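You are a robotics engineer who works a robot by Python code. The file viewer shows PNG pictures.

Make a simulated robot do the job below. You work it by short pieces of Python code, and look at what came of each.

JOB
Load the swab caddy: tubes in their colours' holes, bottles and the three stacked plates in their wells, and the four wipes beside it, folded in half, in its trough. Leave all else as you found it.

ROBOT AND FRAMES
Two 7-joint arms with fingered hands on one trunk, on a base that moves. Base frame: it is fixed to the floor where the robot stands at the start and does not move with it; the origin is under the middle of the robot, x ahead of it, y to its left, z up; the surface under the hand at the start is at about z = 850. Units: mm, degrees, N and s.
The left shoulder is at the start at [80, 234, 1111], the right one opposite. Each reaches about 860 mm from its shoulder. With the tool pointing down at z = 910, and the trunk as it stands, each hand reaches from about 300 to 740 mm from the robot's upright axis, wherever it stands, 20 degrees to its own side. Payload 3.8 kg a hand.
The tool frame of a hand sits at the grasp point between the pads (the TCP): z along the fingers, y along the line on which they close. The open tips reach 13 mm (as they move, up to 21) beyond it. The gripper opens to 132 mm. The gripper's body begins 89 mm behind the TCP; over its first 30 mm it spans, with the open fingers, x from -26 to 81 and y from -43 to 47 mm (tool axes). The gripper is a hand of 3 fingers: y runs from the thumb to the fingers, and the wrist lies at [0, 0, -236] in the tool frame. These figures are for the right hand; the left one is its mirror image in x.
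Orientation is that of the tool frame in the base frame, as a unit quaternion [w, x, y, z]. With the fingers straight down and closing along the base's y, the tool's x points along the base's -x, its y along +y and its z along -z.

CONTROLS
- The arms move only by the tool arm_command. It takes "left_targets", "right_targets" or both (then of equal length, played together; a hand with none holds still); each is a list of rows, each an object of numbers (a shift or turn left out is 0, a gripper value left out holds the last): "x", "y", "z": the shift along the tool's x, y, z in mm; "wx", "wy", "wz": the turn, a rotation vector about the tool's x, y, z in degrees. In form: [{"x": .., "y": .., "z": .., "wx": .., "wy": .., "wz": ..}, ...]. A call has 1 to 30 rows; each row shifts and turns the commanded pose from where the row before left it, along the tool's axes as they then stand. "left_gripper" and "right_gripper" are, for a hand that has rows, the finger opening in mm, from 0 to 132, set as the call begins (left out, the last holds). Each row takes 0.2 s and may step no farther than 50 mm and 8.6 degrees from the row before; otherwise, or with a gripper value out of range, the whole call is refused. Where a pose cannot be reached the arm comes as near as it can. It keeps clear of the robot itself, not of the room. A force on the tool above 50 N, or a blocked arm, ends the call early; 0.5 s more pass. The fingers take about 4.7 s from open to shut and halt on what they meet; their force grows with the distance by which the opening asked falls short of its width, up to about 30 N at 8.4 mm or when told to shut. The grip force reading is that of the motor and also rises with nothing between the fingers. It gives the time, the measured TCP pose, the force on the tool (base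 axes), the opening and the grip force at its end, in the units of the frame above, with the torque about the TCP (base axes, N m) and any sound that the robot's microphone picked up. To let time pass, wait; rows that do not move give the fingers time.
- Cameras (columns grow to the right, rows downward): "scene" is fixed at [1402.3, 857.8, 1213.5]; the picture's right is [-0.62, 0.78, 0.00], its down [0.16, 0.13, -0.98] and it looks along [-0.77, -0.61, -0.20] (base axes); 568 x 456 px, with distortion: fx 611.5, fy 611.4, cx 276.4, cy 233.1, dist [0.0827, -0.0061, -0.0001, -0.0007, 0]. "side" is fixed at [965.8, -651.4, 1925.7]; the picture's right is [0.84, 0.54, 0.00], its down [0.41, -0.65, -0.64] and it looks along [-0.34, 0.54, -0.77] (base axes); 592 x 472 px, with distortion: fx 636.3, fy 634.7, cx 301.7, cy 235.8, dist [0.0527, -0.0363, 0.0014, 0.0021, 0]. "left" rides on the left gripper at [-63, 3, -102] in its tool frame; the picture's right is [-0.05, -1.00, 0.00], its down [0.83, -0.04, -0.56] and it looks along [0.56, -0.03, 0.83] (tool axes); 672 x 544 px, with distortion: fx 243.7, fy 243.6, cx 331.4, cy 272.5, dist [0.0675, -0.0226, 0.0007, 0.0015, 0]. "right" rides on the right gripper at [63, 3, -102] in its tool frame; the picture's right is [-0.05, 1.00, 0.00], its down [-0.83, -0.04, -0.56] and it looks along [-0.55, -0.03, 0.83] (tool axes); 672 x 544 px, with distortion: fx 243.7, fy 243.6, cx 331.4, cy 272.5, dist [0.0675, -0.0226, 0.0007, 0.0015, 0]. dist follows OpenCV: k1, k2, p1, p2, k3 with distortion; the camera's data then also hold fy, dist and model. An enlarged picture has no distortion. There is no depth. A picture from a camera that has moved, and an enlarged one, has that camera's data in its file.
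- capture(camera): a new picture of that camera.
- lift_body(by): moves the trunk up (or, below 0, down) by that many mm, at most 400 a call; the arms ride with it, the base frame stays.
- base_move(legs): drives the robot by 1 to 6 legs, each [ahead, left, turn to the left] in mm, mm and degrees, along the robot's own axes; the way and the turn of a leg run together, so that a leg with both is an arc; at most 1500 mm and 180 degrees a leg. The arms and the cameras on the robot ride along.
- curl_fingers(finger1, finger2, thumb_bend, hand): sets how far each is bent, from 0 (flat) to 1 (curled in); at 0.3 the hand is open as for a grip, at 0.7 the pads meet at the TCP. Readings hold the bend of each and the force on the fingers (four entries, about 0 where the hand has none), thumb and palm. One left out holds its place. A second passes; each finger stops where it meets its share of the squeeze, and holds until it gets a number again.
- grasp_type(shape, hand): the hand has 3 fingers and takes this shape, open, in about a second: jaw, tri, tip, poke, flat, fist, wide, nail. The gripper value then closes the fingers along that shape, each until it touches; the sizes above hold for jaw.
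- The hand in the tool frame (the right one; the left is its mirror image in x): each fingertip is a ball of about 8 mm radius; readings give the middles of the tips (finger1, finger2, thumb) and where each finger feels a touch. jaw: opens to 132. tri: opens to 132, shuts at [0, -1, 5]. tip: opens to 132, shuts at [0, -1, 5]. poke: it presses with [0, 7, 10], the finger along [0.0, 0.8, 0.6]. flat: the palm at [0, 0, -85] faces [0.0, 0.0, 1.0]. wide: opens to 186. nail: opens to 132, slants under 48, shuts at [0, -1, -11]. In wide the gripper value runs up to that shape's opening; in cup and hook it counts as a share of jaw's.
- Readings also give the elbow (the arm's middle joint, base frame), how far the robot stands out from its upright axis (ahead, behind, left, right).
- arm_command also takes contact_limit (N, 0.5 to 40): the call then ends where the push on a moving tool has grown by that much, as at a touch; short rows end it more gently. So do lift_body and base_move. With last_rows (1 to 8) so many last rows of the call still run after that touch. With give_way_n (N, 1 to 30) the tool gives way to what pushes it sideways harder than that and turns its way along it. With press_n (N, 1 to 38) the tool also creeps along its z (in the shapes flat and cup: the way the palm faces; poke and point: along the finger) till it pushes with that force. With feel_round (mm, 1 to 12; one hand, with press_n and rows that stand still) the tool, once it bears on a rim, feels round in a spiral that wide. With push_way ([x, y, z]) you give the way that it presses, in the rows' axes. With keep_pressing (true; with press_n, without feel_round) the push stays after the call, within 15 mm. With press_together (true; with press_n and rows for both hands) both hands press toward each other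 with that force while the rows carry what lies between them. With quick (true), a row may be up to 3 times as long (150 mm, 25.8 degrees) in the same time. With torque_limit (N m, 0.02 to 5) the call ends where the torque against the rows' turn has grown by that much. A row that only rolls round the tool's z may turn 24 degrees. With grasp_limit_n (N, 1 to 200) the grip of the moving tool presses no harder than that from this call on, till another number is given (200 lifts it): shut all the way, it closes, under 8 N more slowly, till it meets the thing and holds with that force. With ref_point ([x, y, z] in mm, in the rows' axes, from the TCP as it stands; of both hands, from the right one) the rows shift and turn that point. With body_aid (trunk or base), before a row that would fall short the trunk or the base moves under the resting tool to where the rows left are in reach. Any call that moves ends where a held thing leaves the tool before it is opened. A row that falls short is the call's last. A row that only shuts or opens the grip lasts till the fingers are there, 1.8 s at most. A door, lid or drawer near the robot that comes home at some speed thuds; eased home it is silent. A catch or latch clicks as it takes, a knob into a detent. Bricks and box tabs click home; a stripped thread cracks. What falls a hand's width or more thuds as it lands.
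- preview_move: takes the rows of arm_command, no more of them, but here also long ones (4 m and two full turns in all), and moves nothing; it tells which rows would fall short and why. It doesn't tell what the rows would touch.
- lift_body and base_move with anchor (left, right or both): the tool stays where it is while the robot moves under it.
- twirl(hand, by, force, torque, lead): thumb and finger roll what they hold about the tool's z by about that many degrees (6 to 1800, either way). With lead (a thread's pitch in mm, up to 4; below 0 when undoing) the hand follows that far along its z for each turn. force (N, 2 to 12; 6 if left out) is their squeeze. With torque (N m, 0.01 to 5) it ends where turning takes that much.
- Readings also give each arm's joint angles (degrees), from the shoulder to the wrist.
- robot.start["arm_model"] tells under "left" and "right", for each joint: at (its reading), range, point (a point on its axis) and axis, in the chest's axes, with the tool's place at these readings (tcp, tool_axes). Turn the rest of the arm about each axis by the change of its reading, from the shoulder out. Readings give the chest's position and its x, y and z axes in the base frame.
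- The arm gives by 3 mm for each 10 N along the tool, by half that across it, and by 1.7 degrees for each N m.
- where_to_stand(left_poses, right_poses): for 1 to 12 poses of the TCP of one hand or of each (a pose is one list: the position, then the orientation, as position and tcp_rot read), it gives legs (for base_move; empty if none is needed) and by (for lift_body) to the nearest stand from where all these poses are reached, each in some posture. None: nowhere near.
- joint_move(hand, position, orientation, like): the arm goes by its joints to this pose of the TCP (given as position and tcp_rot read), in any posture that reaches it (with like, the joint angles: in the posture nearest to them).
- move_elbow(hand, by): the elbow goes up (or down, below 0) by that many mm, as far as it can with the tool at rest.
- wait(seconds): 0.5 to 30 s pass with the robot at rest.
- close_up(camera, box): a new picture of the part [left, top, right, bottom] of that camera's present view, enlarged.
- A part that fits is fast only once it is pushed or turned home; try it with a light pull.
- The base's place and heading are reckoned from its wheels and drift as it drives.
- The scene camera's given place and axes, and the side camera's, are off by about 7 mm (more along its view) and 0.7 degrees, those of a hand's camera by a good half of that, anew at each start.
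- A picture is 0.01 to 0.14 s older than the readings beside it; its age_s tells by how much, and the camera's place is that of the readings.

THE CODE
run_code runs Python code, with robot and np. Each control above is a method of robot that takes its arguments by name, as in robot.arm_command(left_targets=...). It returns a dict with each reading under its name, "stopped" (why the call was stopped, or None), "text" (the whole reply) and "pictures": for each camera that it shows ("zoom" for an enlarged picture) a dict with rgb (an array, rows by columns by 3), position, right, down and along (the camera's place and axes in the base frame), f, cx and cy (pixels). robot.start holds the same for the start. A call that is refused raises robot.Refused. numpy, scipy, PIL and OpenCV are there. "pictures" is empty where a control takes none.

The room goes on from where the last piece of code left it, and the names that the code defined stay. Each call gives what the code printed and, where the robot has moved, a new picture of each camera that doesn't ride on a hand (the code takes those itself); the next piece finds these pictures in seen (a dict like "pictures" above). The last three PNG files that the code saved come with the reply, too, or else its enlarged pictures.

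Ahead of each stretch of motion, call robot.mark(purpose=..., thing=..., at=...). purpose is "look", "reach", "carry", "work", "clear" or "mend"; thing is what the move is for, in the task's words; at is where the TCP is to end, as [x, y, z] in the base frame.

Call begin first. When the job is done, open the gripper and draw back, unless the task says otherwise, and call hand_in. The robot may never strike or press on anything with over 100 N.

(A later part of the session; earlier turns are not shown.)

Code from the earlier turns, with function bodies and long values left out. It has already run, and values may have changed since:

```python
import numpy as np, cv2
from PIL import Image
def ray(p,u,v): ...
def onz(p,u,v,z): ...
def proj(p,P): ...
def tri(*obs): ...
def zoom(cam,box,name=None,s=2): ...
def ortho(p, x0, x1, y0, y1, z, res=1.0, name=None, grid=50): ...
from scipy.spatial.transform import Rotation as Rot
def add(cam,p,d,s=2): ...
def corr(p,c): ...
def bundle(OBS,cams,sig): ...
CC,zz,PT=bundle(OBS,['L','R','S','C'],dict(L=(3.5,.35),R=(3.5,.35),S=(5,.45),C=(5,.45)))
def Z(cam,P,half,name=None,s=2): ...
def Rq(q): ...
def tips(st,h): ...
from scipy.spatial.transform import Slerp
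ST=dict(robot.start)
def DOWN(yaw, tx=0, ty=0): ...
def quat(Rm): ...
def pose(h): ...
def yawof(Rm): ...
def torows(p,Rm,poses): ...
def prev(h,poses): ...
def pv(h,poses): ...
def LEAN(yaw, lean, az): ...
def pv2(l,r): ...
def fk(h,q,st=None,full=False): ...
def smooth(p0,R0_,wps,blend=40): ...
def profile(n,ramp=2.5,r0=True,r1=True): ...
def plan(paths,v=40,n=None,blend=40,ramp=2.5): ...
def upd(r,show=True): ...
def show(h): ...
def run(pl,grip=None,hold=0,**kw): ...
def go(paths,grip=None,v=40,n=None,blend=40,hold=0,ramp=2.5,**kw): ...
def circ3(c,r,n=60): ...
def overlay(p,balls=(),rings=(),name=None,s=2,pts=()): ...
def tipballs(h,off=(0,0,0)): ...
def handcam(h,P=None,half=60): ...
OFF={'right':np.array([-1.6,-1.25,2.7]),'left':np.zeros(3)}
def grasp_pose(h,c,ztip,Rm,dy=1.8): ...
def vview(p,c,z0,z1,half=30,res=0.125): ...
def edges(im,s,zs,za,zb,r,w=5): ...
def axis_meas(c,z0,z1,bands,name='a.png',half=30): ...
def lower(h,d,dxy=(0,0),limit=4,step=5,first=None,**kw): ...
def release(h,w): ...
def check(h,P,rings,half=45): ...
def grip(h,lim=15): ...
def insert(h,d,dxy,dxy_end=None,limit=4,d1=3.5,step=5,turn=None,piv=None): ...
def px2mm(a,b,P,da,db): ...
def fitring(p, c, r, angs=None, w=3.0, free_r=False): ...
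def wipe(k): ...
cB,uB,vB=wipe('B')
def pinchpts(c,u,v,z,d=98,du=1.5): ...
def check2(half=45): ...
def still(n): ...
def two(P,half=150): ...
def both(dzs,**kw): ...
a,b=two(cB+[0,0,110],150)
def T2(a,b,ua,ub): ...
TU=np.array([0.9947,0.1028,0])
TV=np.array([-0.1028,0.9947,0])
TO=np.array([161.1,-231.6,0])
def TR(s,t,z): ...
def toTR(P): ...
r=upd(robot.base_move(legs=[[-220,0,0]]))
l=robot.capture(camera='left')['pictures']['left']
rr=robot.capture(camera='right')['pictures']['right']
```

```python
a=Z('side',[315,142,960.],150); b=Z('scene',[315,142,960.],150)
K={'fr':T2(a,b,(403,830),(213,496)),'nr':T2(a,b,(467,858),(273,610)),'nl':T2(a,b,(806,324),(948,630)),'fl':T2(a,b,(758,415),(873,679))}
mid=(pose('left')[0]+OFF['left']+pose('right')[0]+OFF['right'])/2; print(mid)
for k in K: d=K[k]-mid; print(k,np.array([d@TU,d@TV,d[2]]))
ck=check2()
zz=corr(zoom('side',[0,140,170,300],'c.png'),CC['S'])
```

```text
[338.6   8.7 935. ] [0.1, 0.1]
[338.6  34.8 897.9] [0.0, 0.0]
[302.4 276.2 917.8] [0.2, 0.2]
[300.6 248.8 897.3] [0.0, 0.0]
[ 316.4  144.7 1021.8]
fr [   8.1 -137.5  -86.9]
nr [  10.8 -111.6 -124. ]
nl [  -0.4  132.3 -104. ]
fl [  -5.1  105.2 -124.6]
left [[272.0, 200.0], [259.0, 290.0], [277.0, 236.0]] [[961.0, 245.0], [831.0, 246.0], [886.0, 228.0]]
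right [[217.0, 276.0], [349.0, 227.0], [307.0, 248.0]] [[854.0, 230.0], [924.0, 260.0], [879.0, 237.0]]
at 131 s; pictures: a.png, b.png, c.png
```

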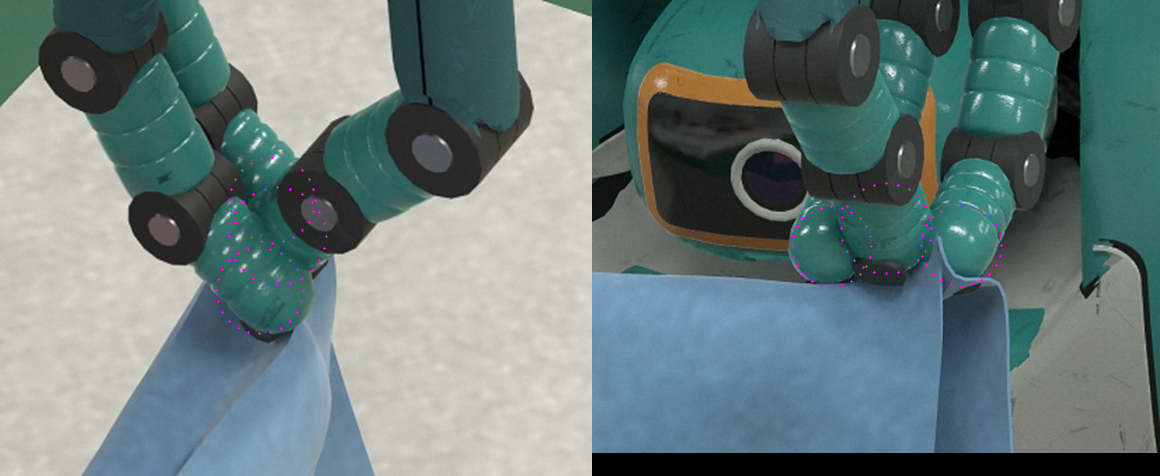

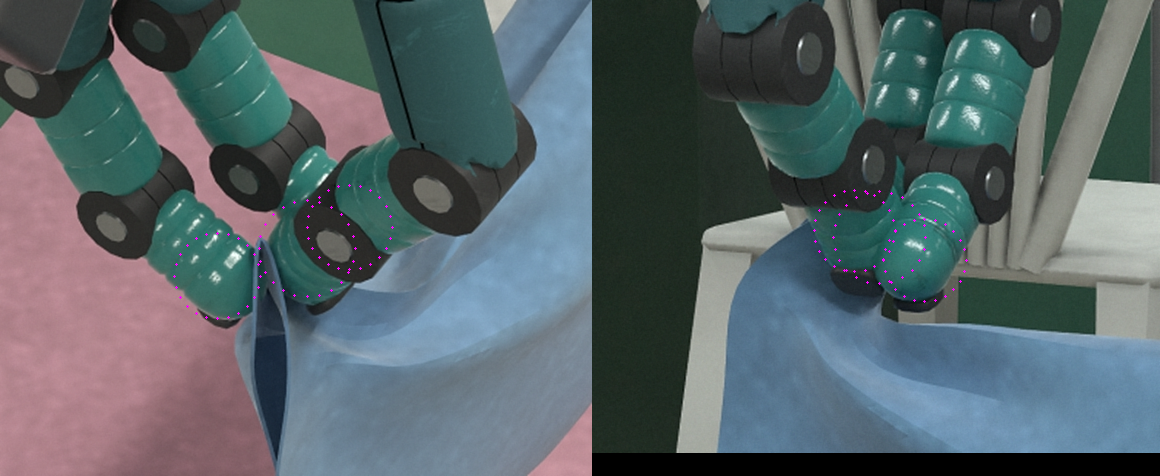

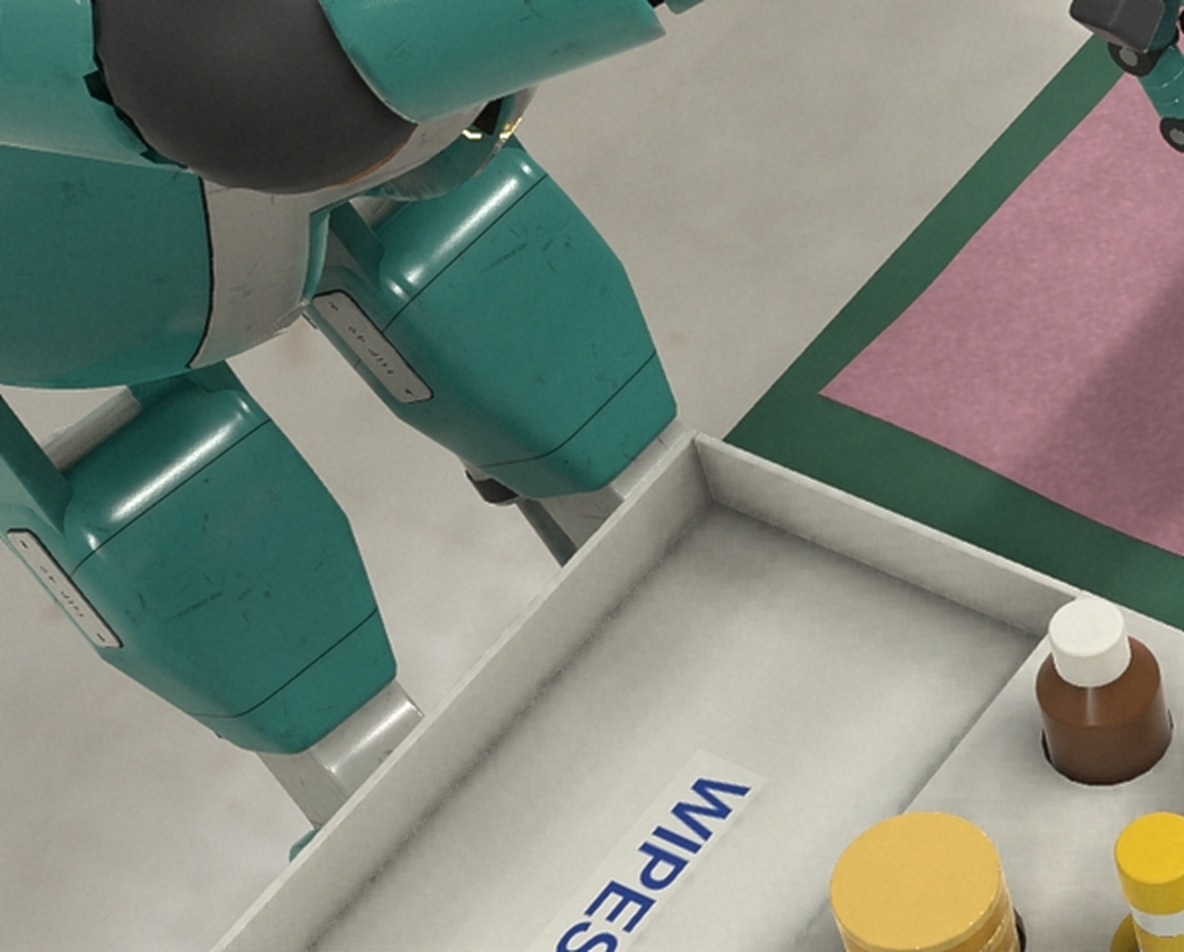

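```python
OFF['left']=np.array([1.,-5,-1]); OFF['right']=np.array([-3.,-0.5,2.5]); RW=DOWN(95.8); SP=194.4
def pair(tm,sl,zl,sr,zr,sp=None):
    sp=sp or SP; dt=np.sqrt(sp**2-(sl-sr)**2-(zl-zr)**2)
    return {'left':TR(sl,tm+dt/2,zl)-OFF['left'],'right':TR(sr,tm-dt/2,zr)-OFF['right']}
def pairpath(prs,v=35,blend=40,Rs=None,n=None):
    # one common parameter for both hands, so that their spacing holds
    p0={h:pose(h) for h in('left','right')}; mids=[(p0['left'][0]+p0['right'][0])/2]+[(q['left']+q['right'])/2 for q in prs]
    difs=[p0['left'][0]-p0['right'][0]]+[q['left']-q['right'] for q in prs]
    N=len(mids); X=np.hstack([np.array(mids),np.array(difs)/2,np.arange(N)[:,None]]); pts=[X[0]]
    nrm=lambda d:np.linalg.norm(d[...,:3],axis=-1)+np.linalg.norm(d[...,3:6],axis=-1)+1e-6
    for i in range(1,N-1):
        a,b,c=X[i-1:i+2]; bl=blend[i-1] if np.ndim(blend) else blend
        fa=min(bl/nrm(b-a),0.5); fc=min(bl/nrm(c-b),0.5); s=b+(a-b)*fa; e=b+(c-b)*fc
        for t in np.linspace(0,1,12): pts.append((1-t)**2*s+2*t*(1-t)*b+t*t*e)
    pts.append(X[-1]); pts=np.array(pts); S=np.concatenate([[0],np.cumsum(nrm(np.diff(pts,axis=0)))])
    k=n or 1
    while profile(k)[1]*S[-1]>v: k+=1
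    out={'left':[],'right':[]}; Rs=Rs or [RW]*len(prs)
    sl={h:Slerp(np.arange(N),Rot.from_matrix(np.array([p0[h][1]]+[(r[h] if isinstance(r,dict) else r) for r in Rs]))) for h in out}
    for u in profile(k)[0]:
        x=np.array([np.interp(u*S[-1],S,pts[:,j]) for j in range(7)])
        for h,sg in(('left',1),('right',-1)): out[h].append((x[:3]+sg*x[3:6],sl[h](np.clip(x[6],0,N-1)).as_matrix()))
    return out
def showTR():
    for h in('left','right'): print(h,'s,t,z',toTR(pose(h)[0]+OFF[h]))
def cams2(name='c.png',half=120,dz=-40):
    ims=[handcam(h,pose(h)[0]+[0,0,dz],half) for h in('left','right')]; Image.fromarray(np.hstack([i['rgb'] for i in ims])).save(name); return ims
showTR()
P_=pairpath([pair(290,128,1034,128,1034),pair(-8,132,1034,130,1030),pair(-10,146,1001,140,991)],v=36,blend=[60,25])
t_=pv2(P_['left'],P_['right']); print(len(P_['left']),t_)
if t_.startswith('every'):
    run(P_,hold=2); showTR(); a,b=two(TR(120,0,930),150); cams2()
```

```text
left s,t,z [ 194.7  455.4 1021.4]
right s,t,z [ 192.7  261.1 1022.3]
14 every row is in reach
t: 134.6 | stopped: None t 134.6
left pos [ 296.2 -125.4 1001.6] yaw 96.0 zaxis [0.003, 0.003, -1.0] F [0.4, 0.2, 0.0] T [-0.04, 0.06, 0.01] w 0.2 gf 3.1 ff [0.0, 0.0, 0.0, 0.0, 0.0, 0.1] 
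   tips [[-11.8, 15.2, 5.2], [11.8, 1.4, 4.1], [0.5, 0.1, 0.5]] q [129.9, 15.4, -75.1, 53.8, -77.6, 97.0, 73.2]
right pos [ 313.8 -324.2  988.8] yaw 95.9 zaxis [-0.001, -0.007, -1.0] F [1.6, -0.4, 0.6] T [0.08, 0.28, -0.01] w 0.0 gf 19.7 ff [0.0, 0.0, 0.1, 0.0, 0.1, 0.1] 
   tips [[12.3, 10.7, 1.5], [-12.2, -2.9, 3.9], [0.1, -0.1, 1.2]] q [107.3, 80.0, -67.2, 90.9, -79.3, 99.1, 31.5]
left s,t,z [ 145.8   86.7 1000.6]
right s,t,z [ 139.3 -108.   991.3]
at 138 s; pictures: scene, side, a.png, b.png, c.png
```

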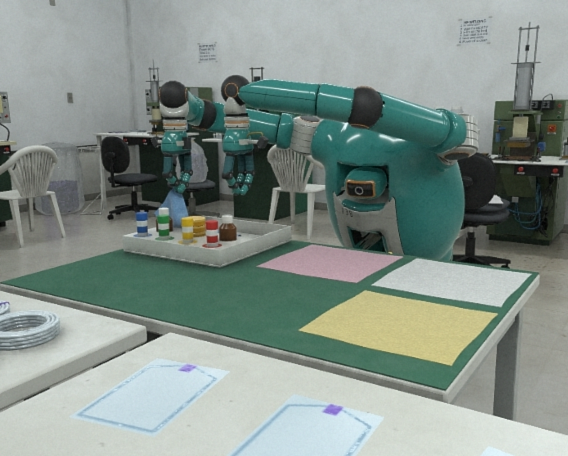

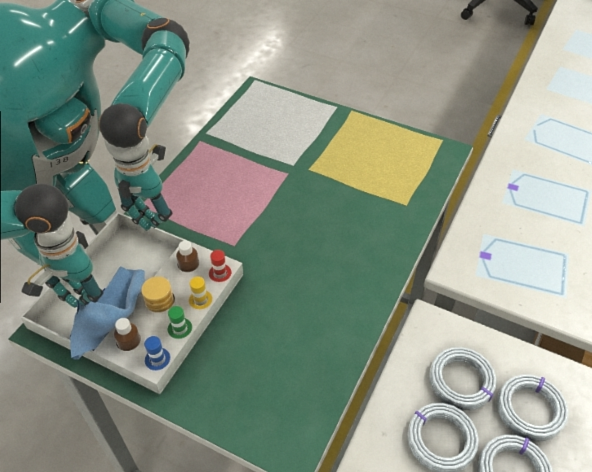

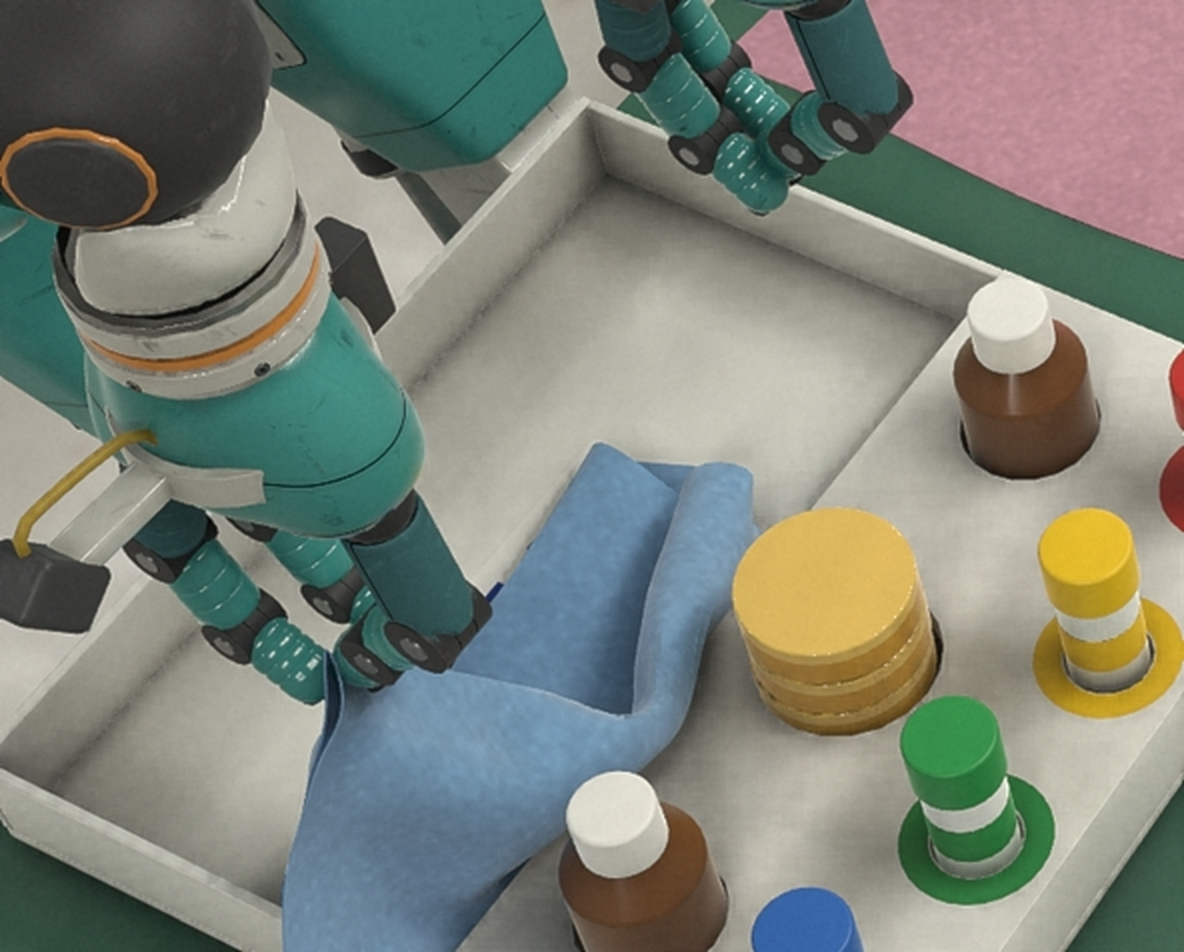

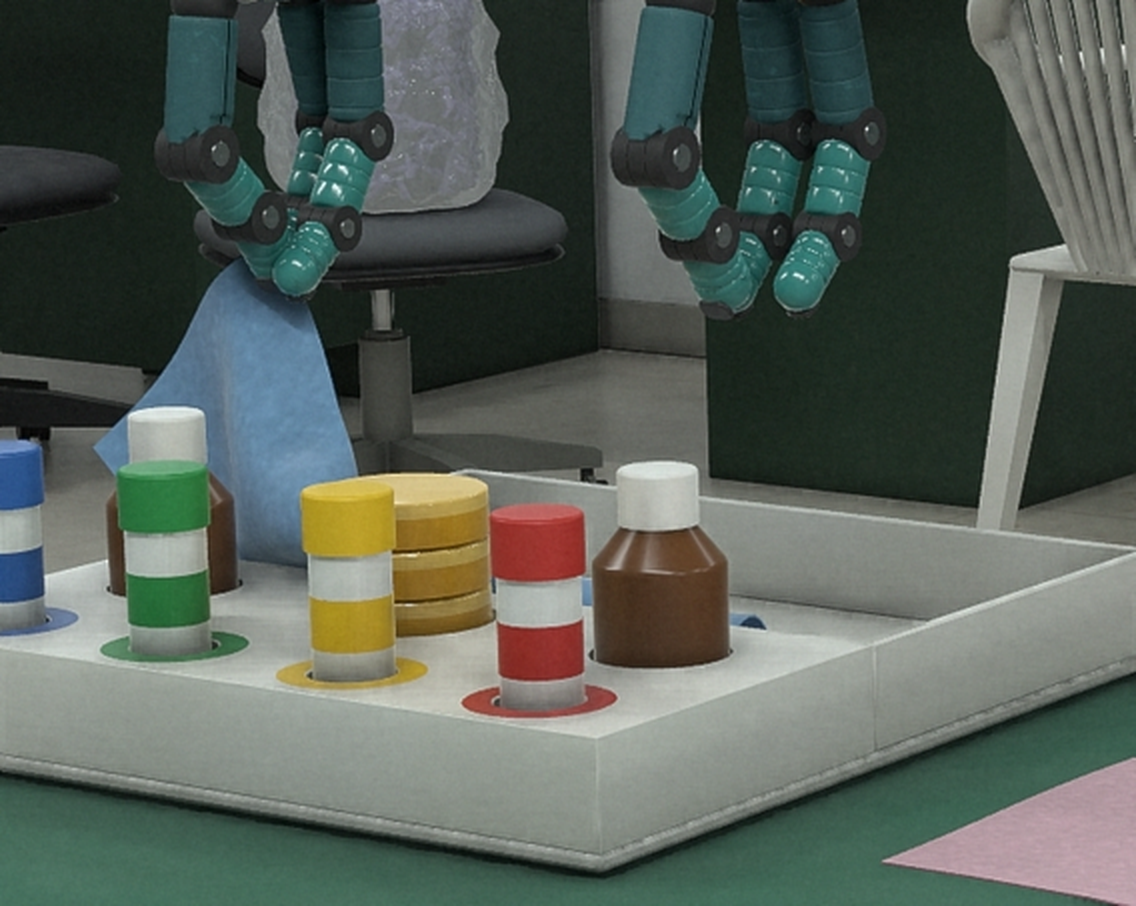

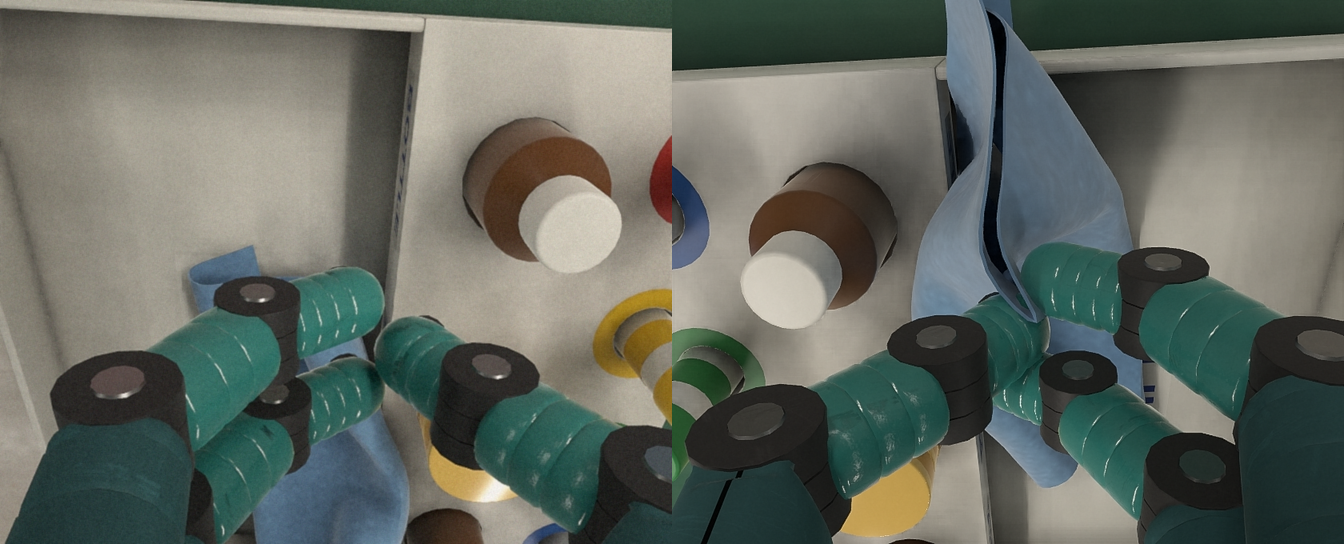

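```python
pr,Rr=pose('right'); pl_,Rl=pose('left')
for tgt,lean in (([270,-110,1190],0),([270,-110,1190],20),([280,-110,1200],35)):
    Rt=LEAN(96,lean,30)
    W={'right':[(pr+[-25,20,110],LEAN(96,lean/2,30),60),(np.array([270,-270,1195.]),Rt,60),(np.array(tgt,float),Rt)],'left':[(pl_+[-10,60,40],Rl,50),(np.array([250,220,1020.]),Rl)]}
    P_=plan(W,v=40); print(tgt,lean,pv2(P_['left'],P_['right']))
Z('side',TR(130,-110,900),120,'a.png');
zz=corr(zoom('side',[0,100,200,330],'b.png'),CC['S'])
```

```text
[270, -110, 1190] 0 every row is in reach
[270, -110, 1190] 20 every row is in reach
[280, -110, 1200] 35 every row is in reach
at 141 s; pictures: scene, side, a.png, b.png
```

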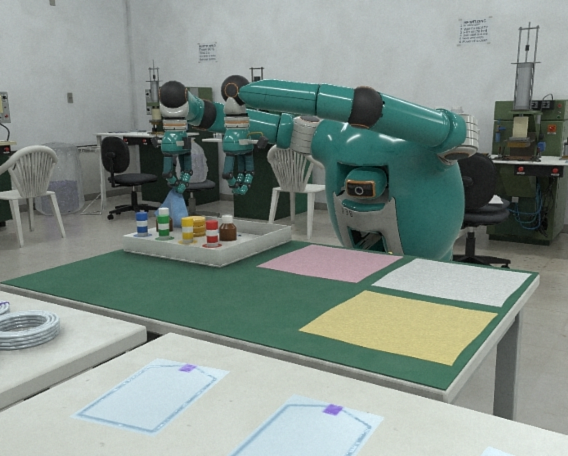

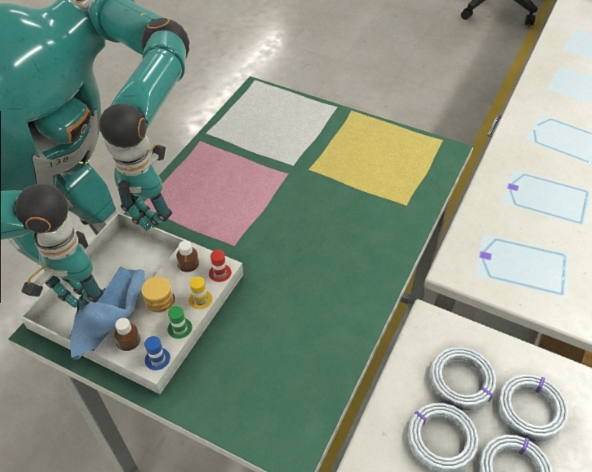

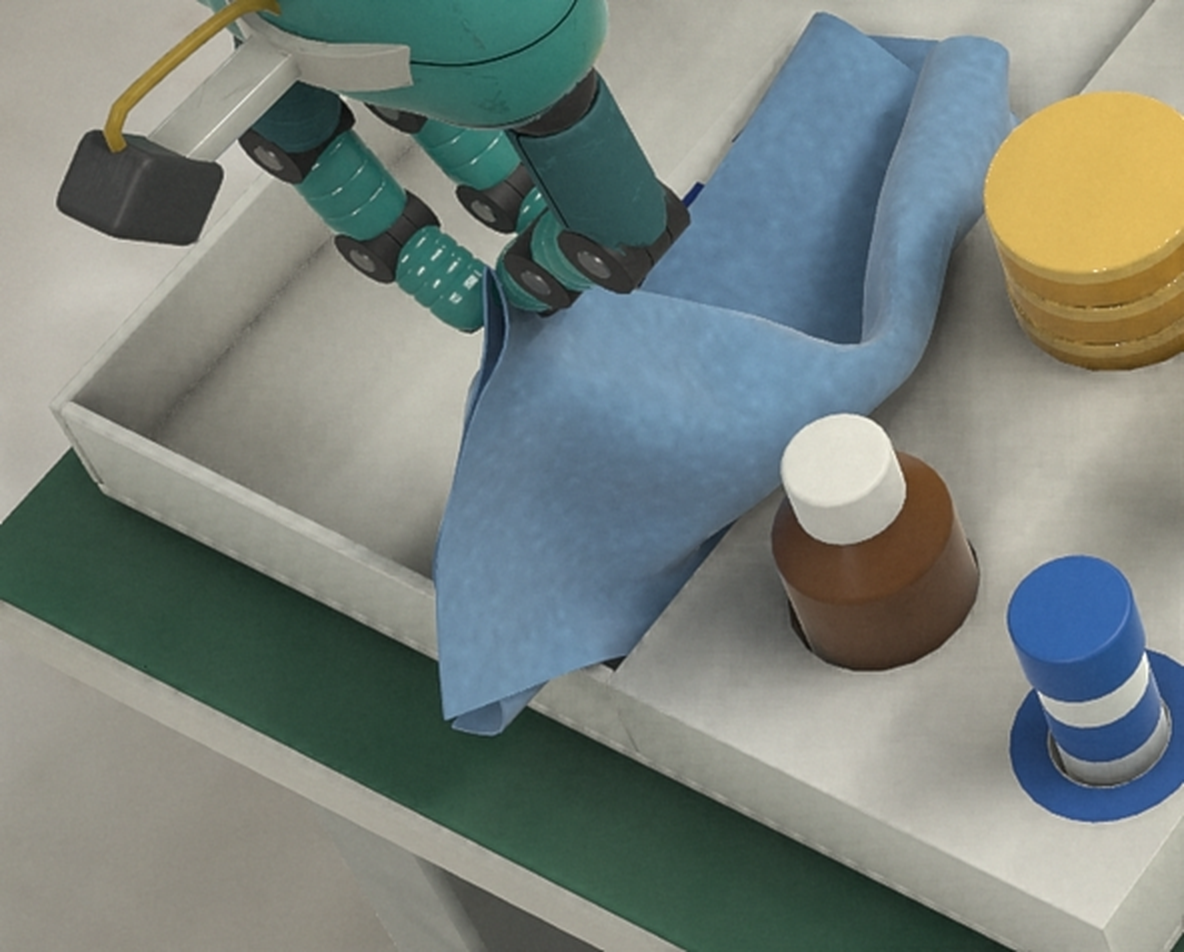

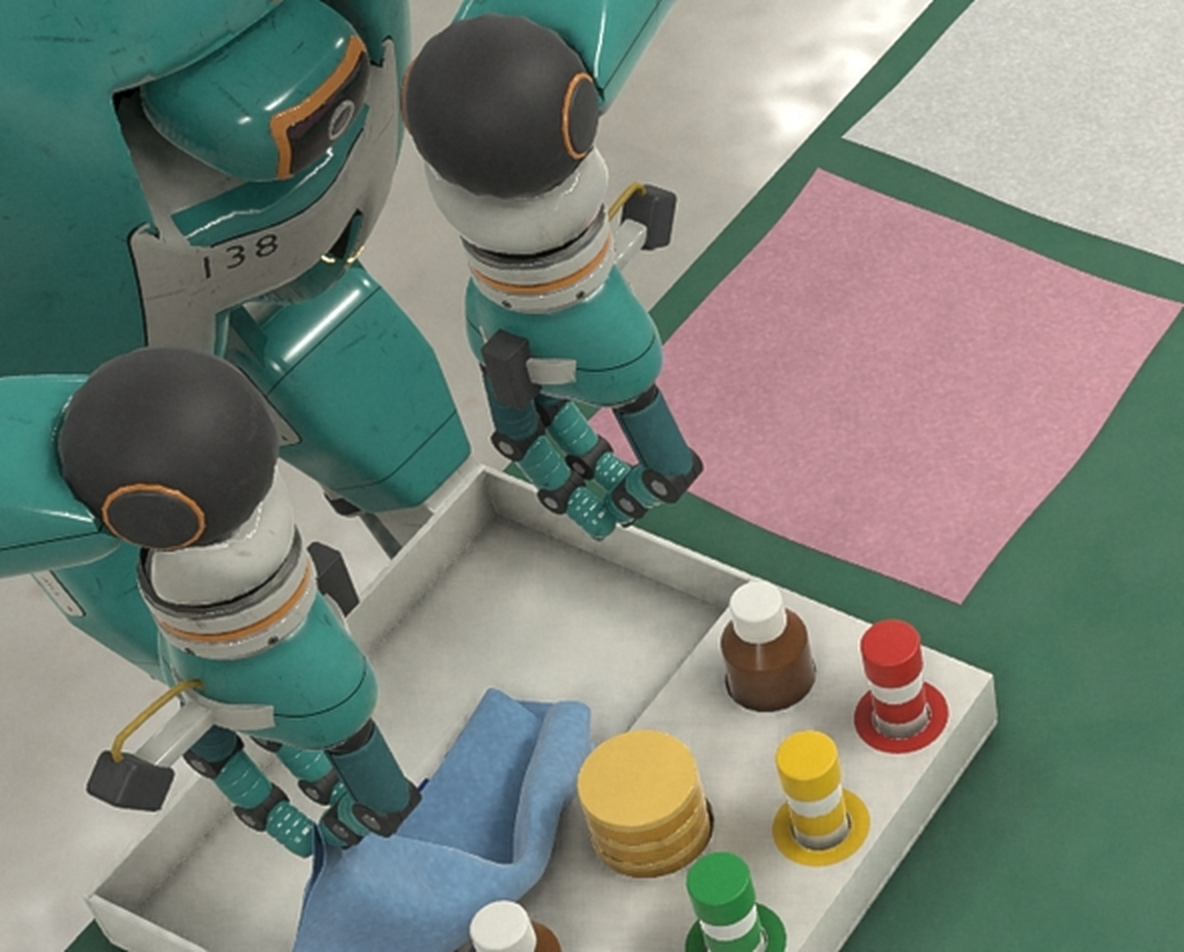

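```python
Rt=LEAN(96,20,30)
W={'right':[(pr+[-35,25,110],LEAN(96,10,30),60),(np.array([260,-270,1200.]),Rt,60),(np.array([265,-60,1205.]),Rt)],'left':[(pl_+[-10,60,40],Rl,50),(np.array([250,230,1020.]),Rl)]}
P_=plan(W,v=30); t_=pv2(P_['left'],P_['right']); print(t_)
robot.mark(purpose='mend',thing='blue wipe',at=[265,-60,1205])
if t_.startswith('every'):
    run(P_,{'left':50},hold=3); a,b=two(np.array([265,-60,1060.]),190)
```

```text
every row is in reach
t: 145.2 | stopped: None t 145.2
right pos [ 265.8  -60.  1206.5] yaw 94.2 zaxis [0.298, 0.176, -0.938] F [1.8, 0.2, 0.4] T [-0.05, 0.33, 0.04] w 0.0 gf 19.8 ff [0.1, 0.0, 0.0, 0.0, 0.0, 0.0] 
   tips [[12.3, 10.7, 1.5], [-12.2, -2.9, 3.9], [0.1, -0.1, 1.2]] q [135.4, 56.2, -58.2, 91.6, -74.6, 103.3, 67.0]
left pos [ 251.4  230.7 1019.5] yaw 96.0 zaxis [0.003, 0.006, -1.0] F [0.4, 0.6, -0.1] T [-0.09, 0.06, 0.0] w 50.4 gf 0.1 ff [0.0, 0.1, 0.0, 0.1, 0.1, 0.0] 
   tips [[-12.1, 33.3, 5.2], [12.2, 33.3, 5.4], [0.1, -34.5, 3.9]] q [114.7, 76.8, -67.5, 106.5, -72.9, 99.8, 63.8]
at 147 s; pictures: scene, side, a.png, b.png
```

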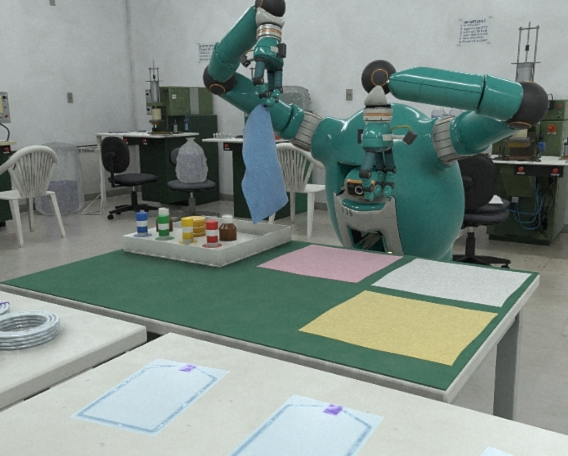

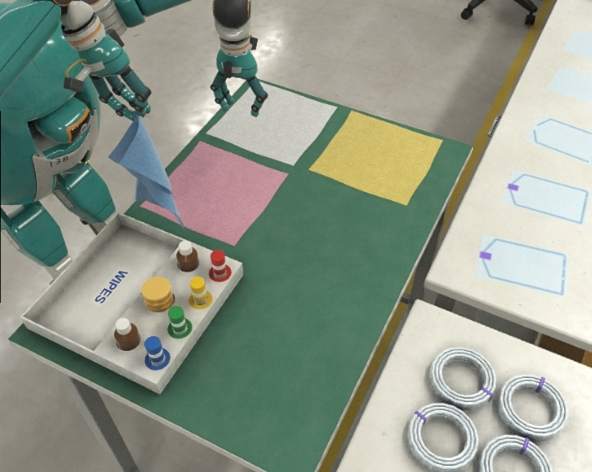

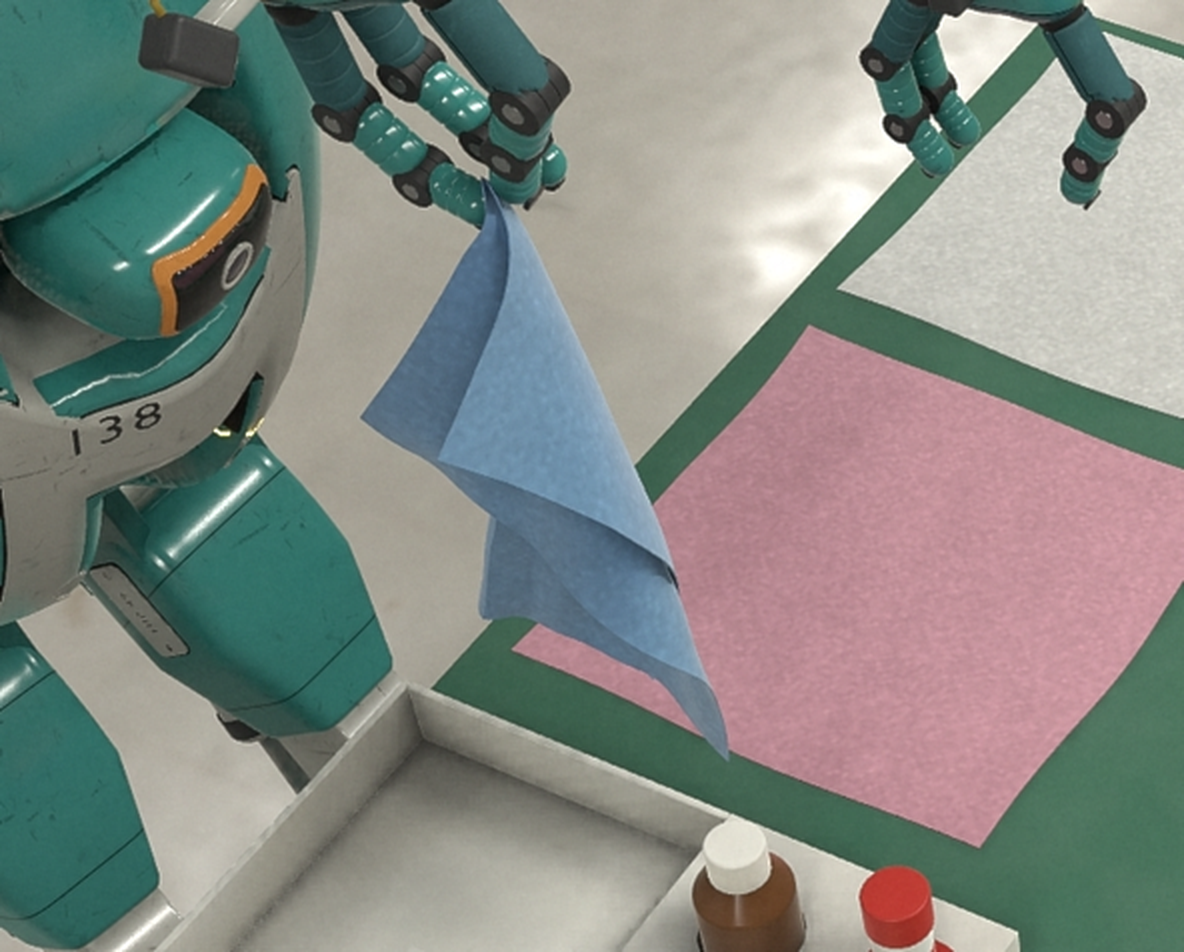

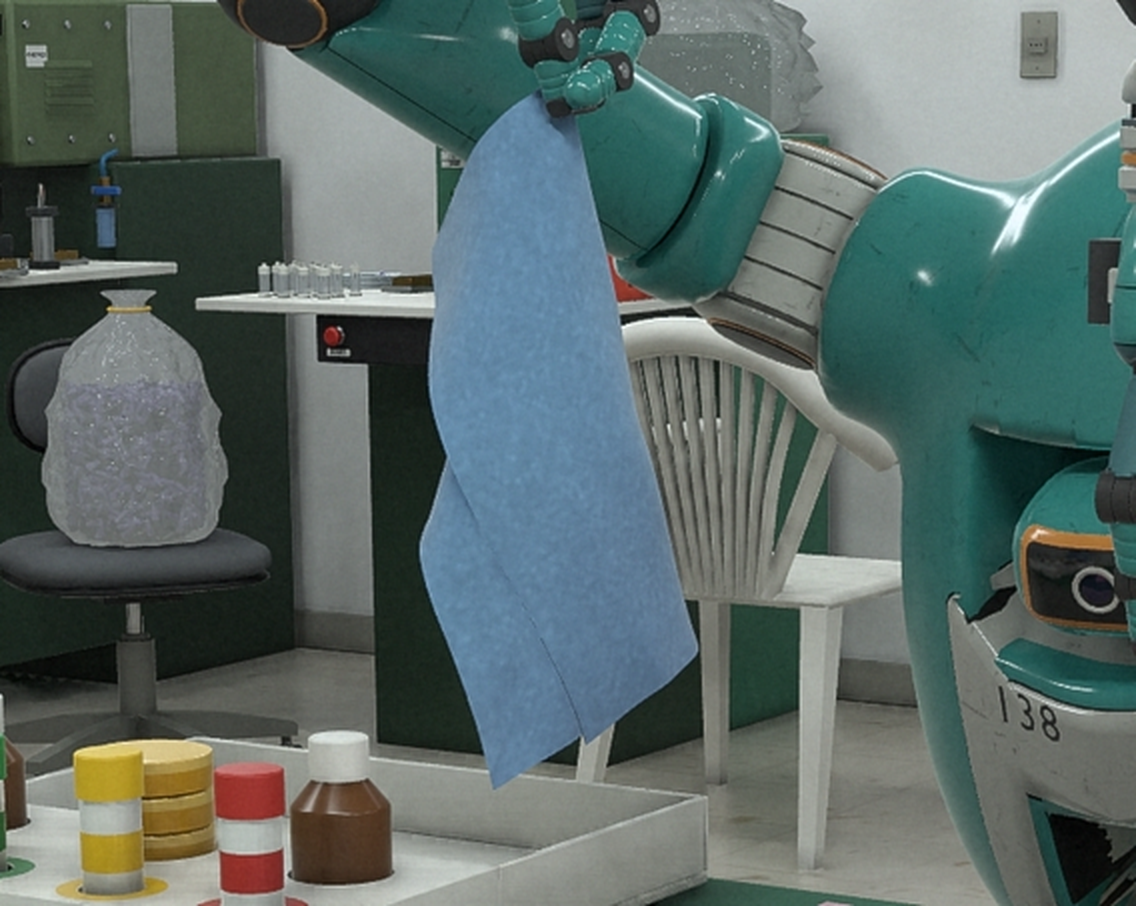

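```python
r=upd(robot.grasp_type(shape='tip',hand='left')); show('left')
a=Z('side',[280,-55,1010.],130,'a.png'); b=Z('scene',[280,-55,1010.],130,'b.png')
l=robot.capture(camera='left')['pictures']['left']; rr=robot.capture(camera='right')['pictures']['right']
Image.fromarray(np.hstack([l['rgb'],rr['rgb']])).save('c.png')
```

```text
t: 148.8 | stopped: None t 148.8
left pos [ 251.4  230.4 1019.6] yaw 96.0 zaxis [0.003, 0.006, -1.0] F [0.3, 0.3, 0.0] T [-0.04, 0.04, -0.01] w 131.1 gf 0.1 ff [0.0, 0.0, 0.0, 0.1, 0.0, 0.0] 
   tips [[-12.5, 72.4, 5.6], [12.8, 72.8, 6.4], [-0.1, -74.5, 5.2]] q [114.7, 76.7, -67.5, 106.5, -72.9, 99.8, 63.9]
at 149 s; pictures: scene, side, a.png, b.png, c.png
```

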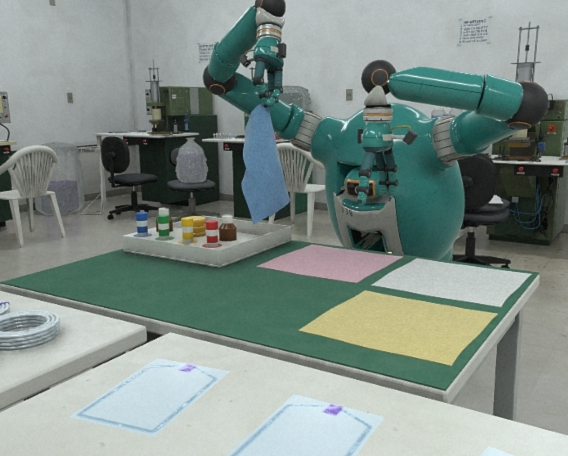

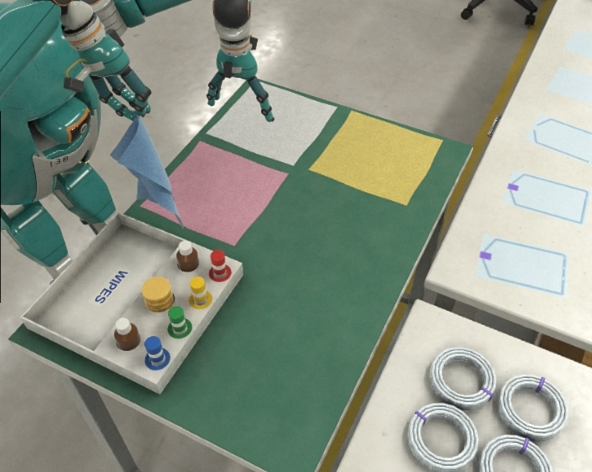

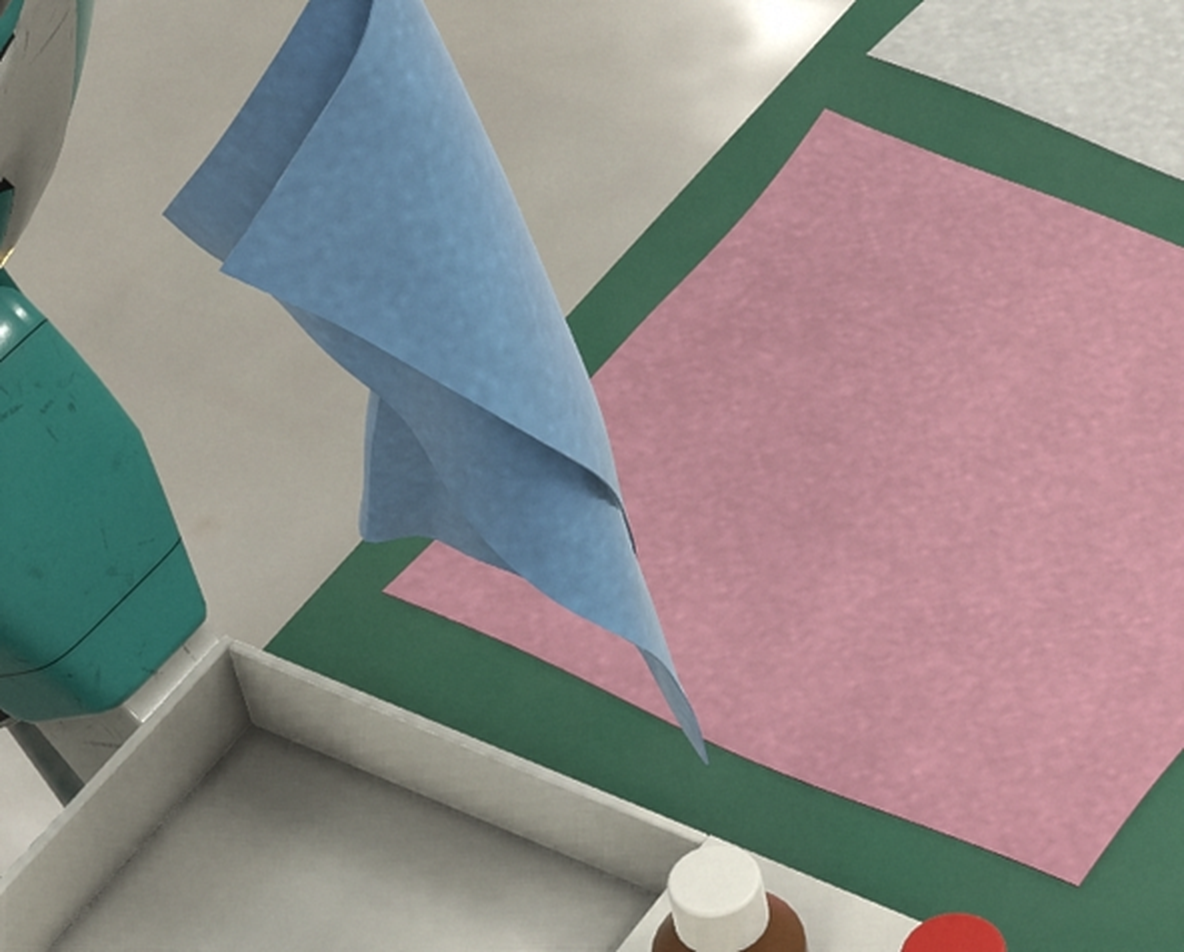

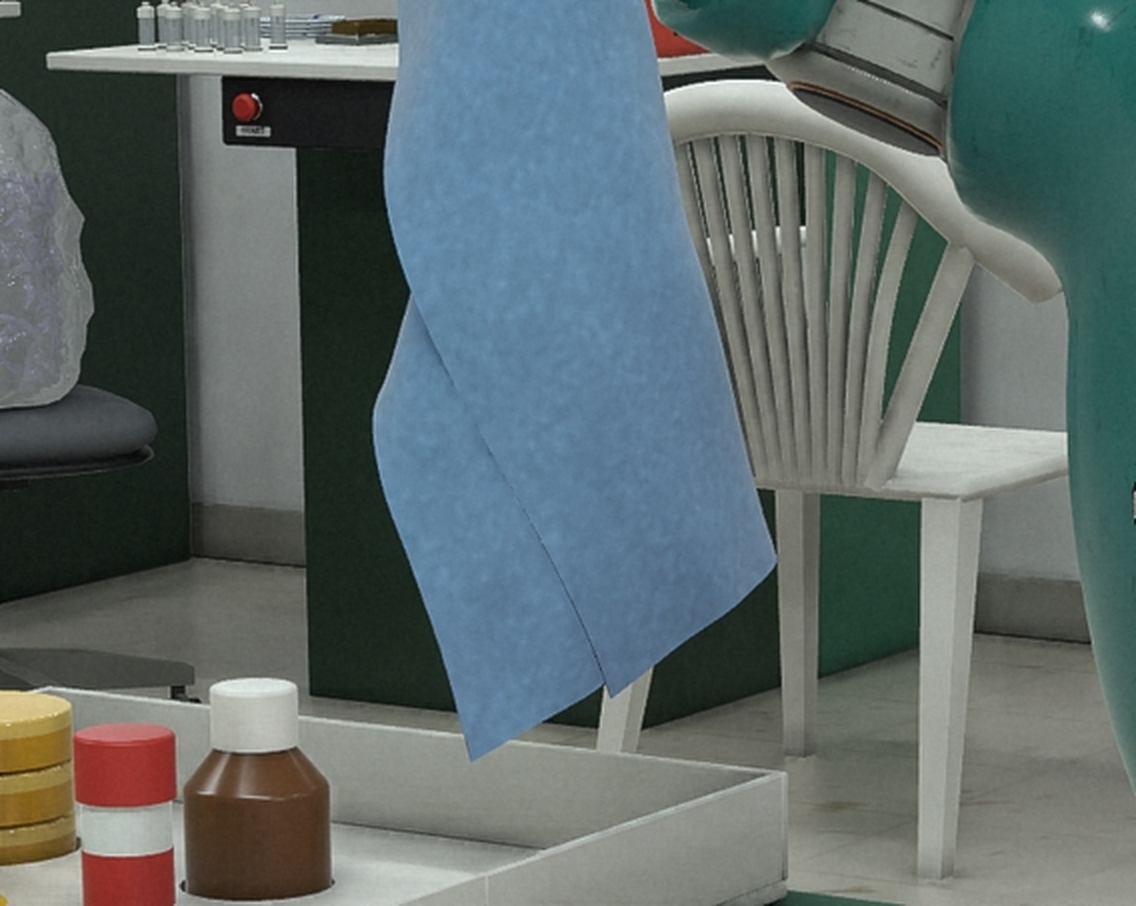

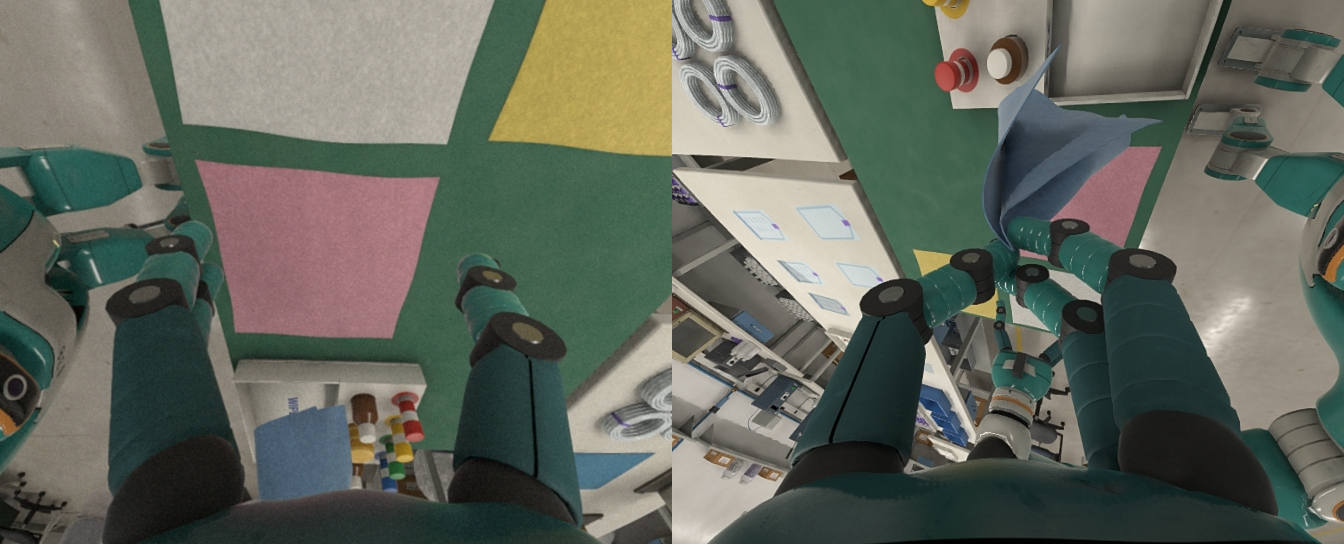

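```python
nl=T2(a,b,(708,765),(471,762)); fl=T2(a,b,(636,555),(611,699))
rc=handcam('right',[270,-90,1050],130); overlay(rc,pts=[nl,fl],name='c.png')
lc=handcam('left',[290,-60,930],70); overlay(lc,pts=[nl,fl],name='b.png')
def epi(a,b,ub,zs):
    o,d=ray(b,(ub[0]+.5)/2-.5,(ub[1]+.5)/2-.5); return [o+d*(x-o[0])/d[0] for x in zs]
pts=[]
for ub in((430,630),(374,420),(600,688),(777,560)): pts+=epi(a,b,ub,np.arange(200,330,10))
overlay(a,pts=pts,name='a.png');
```

```text
[313.7 -66.2 925.4] [0.0, 0.0]
[272.4 -38.6 947.8] [10.1, 10.1]
at 149 s; pictures: c.png, b.png, a.png
```

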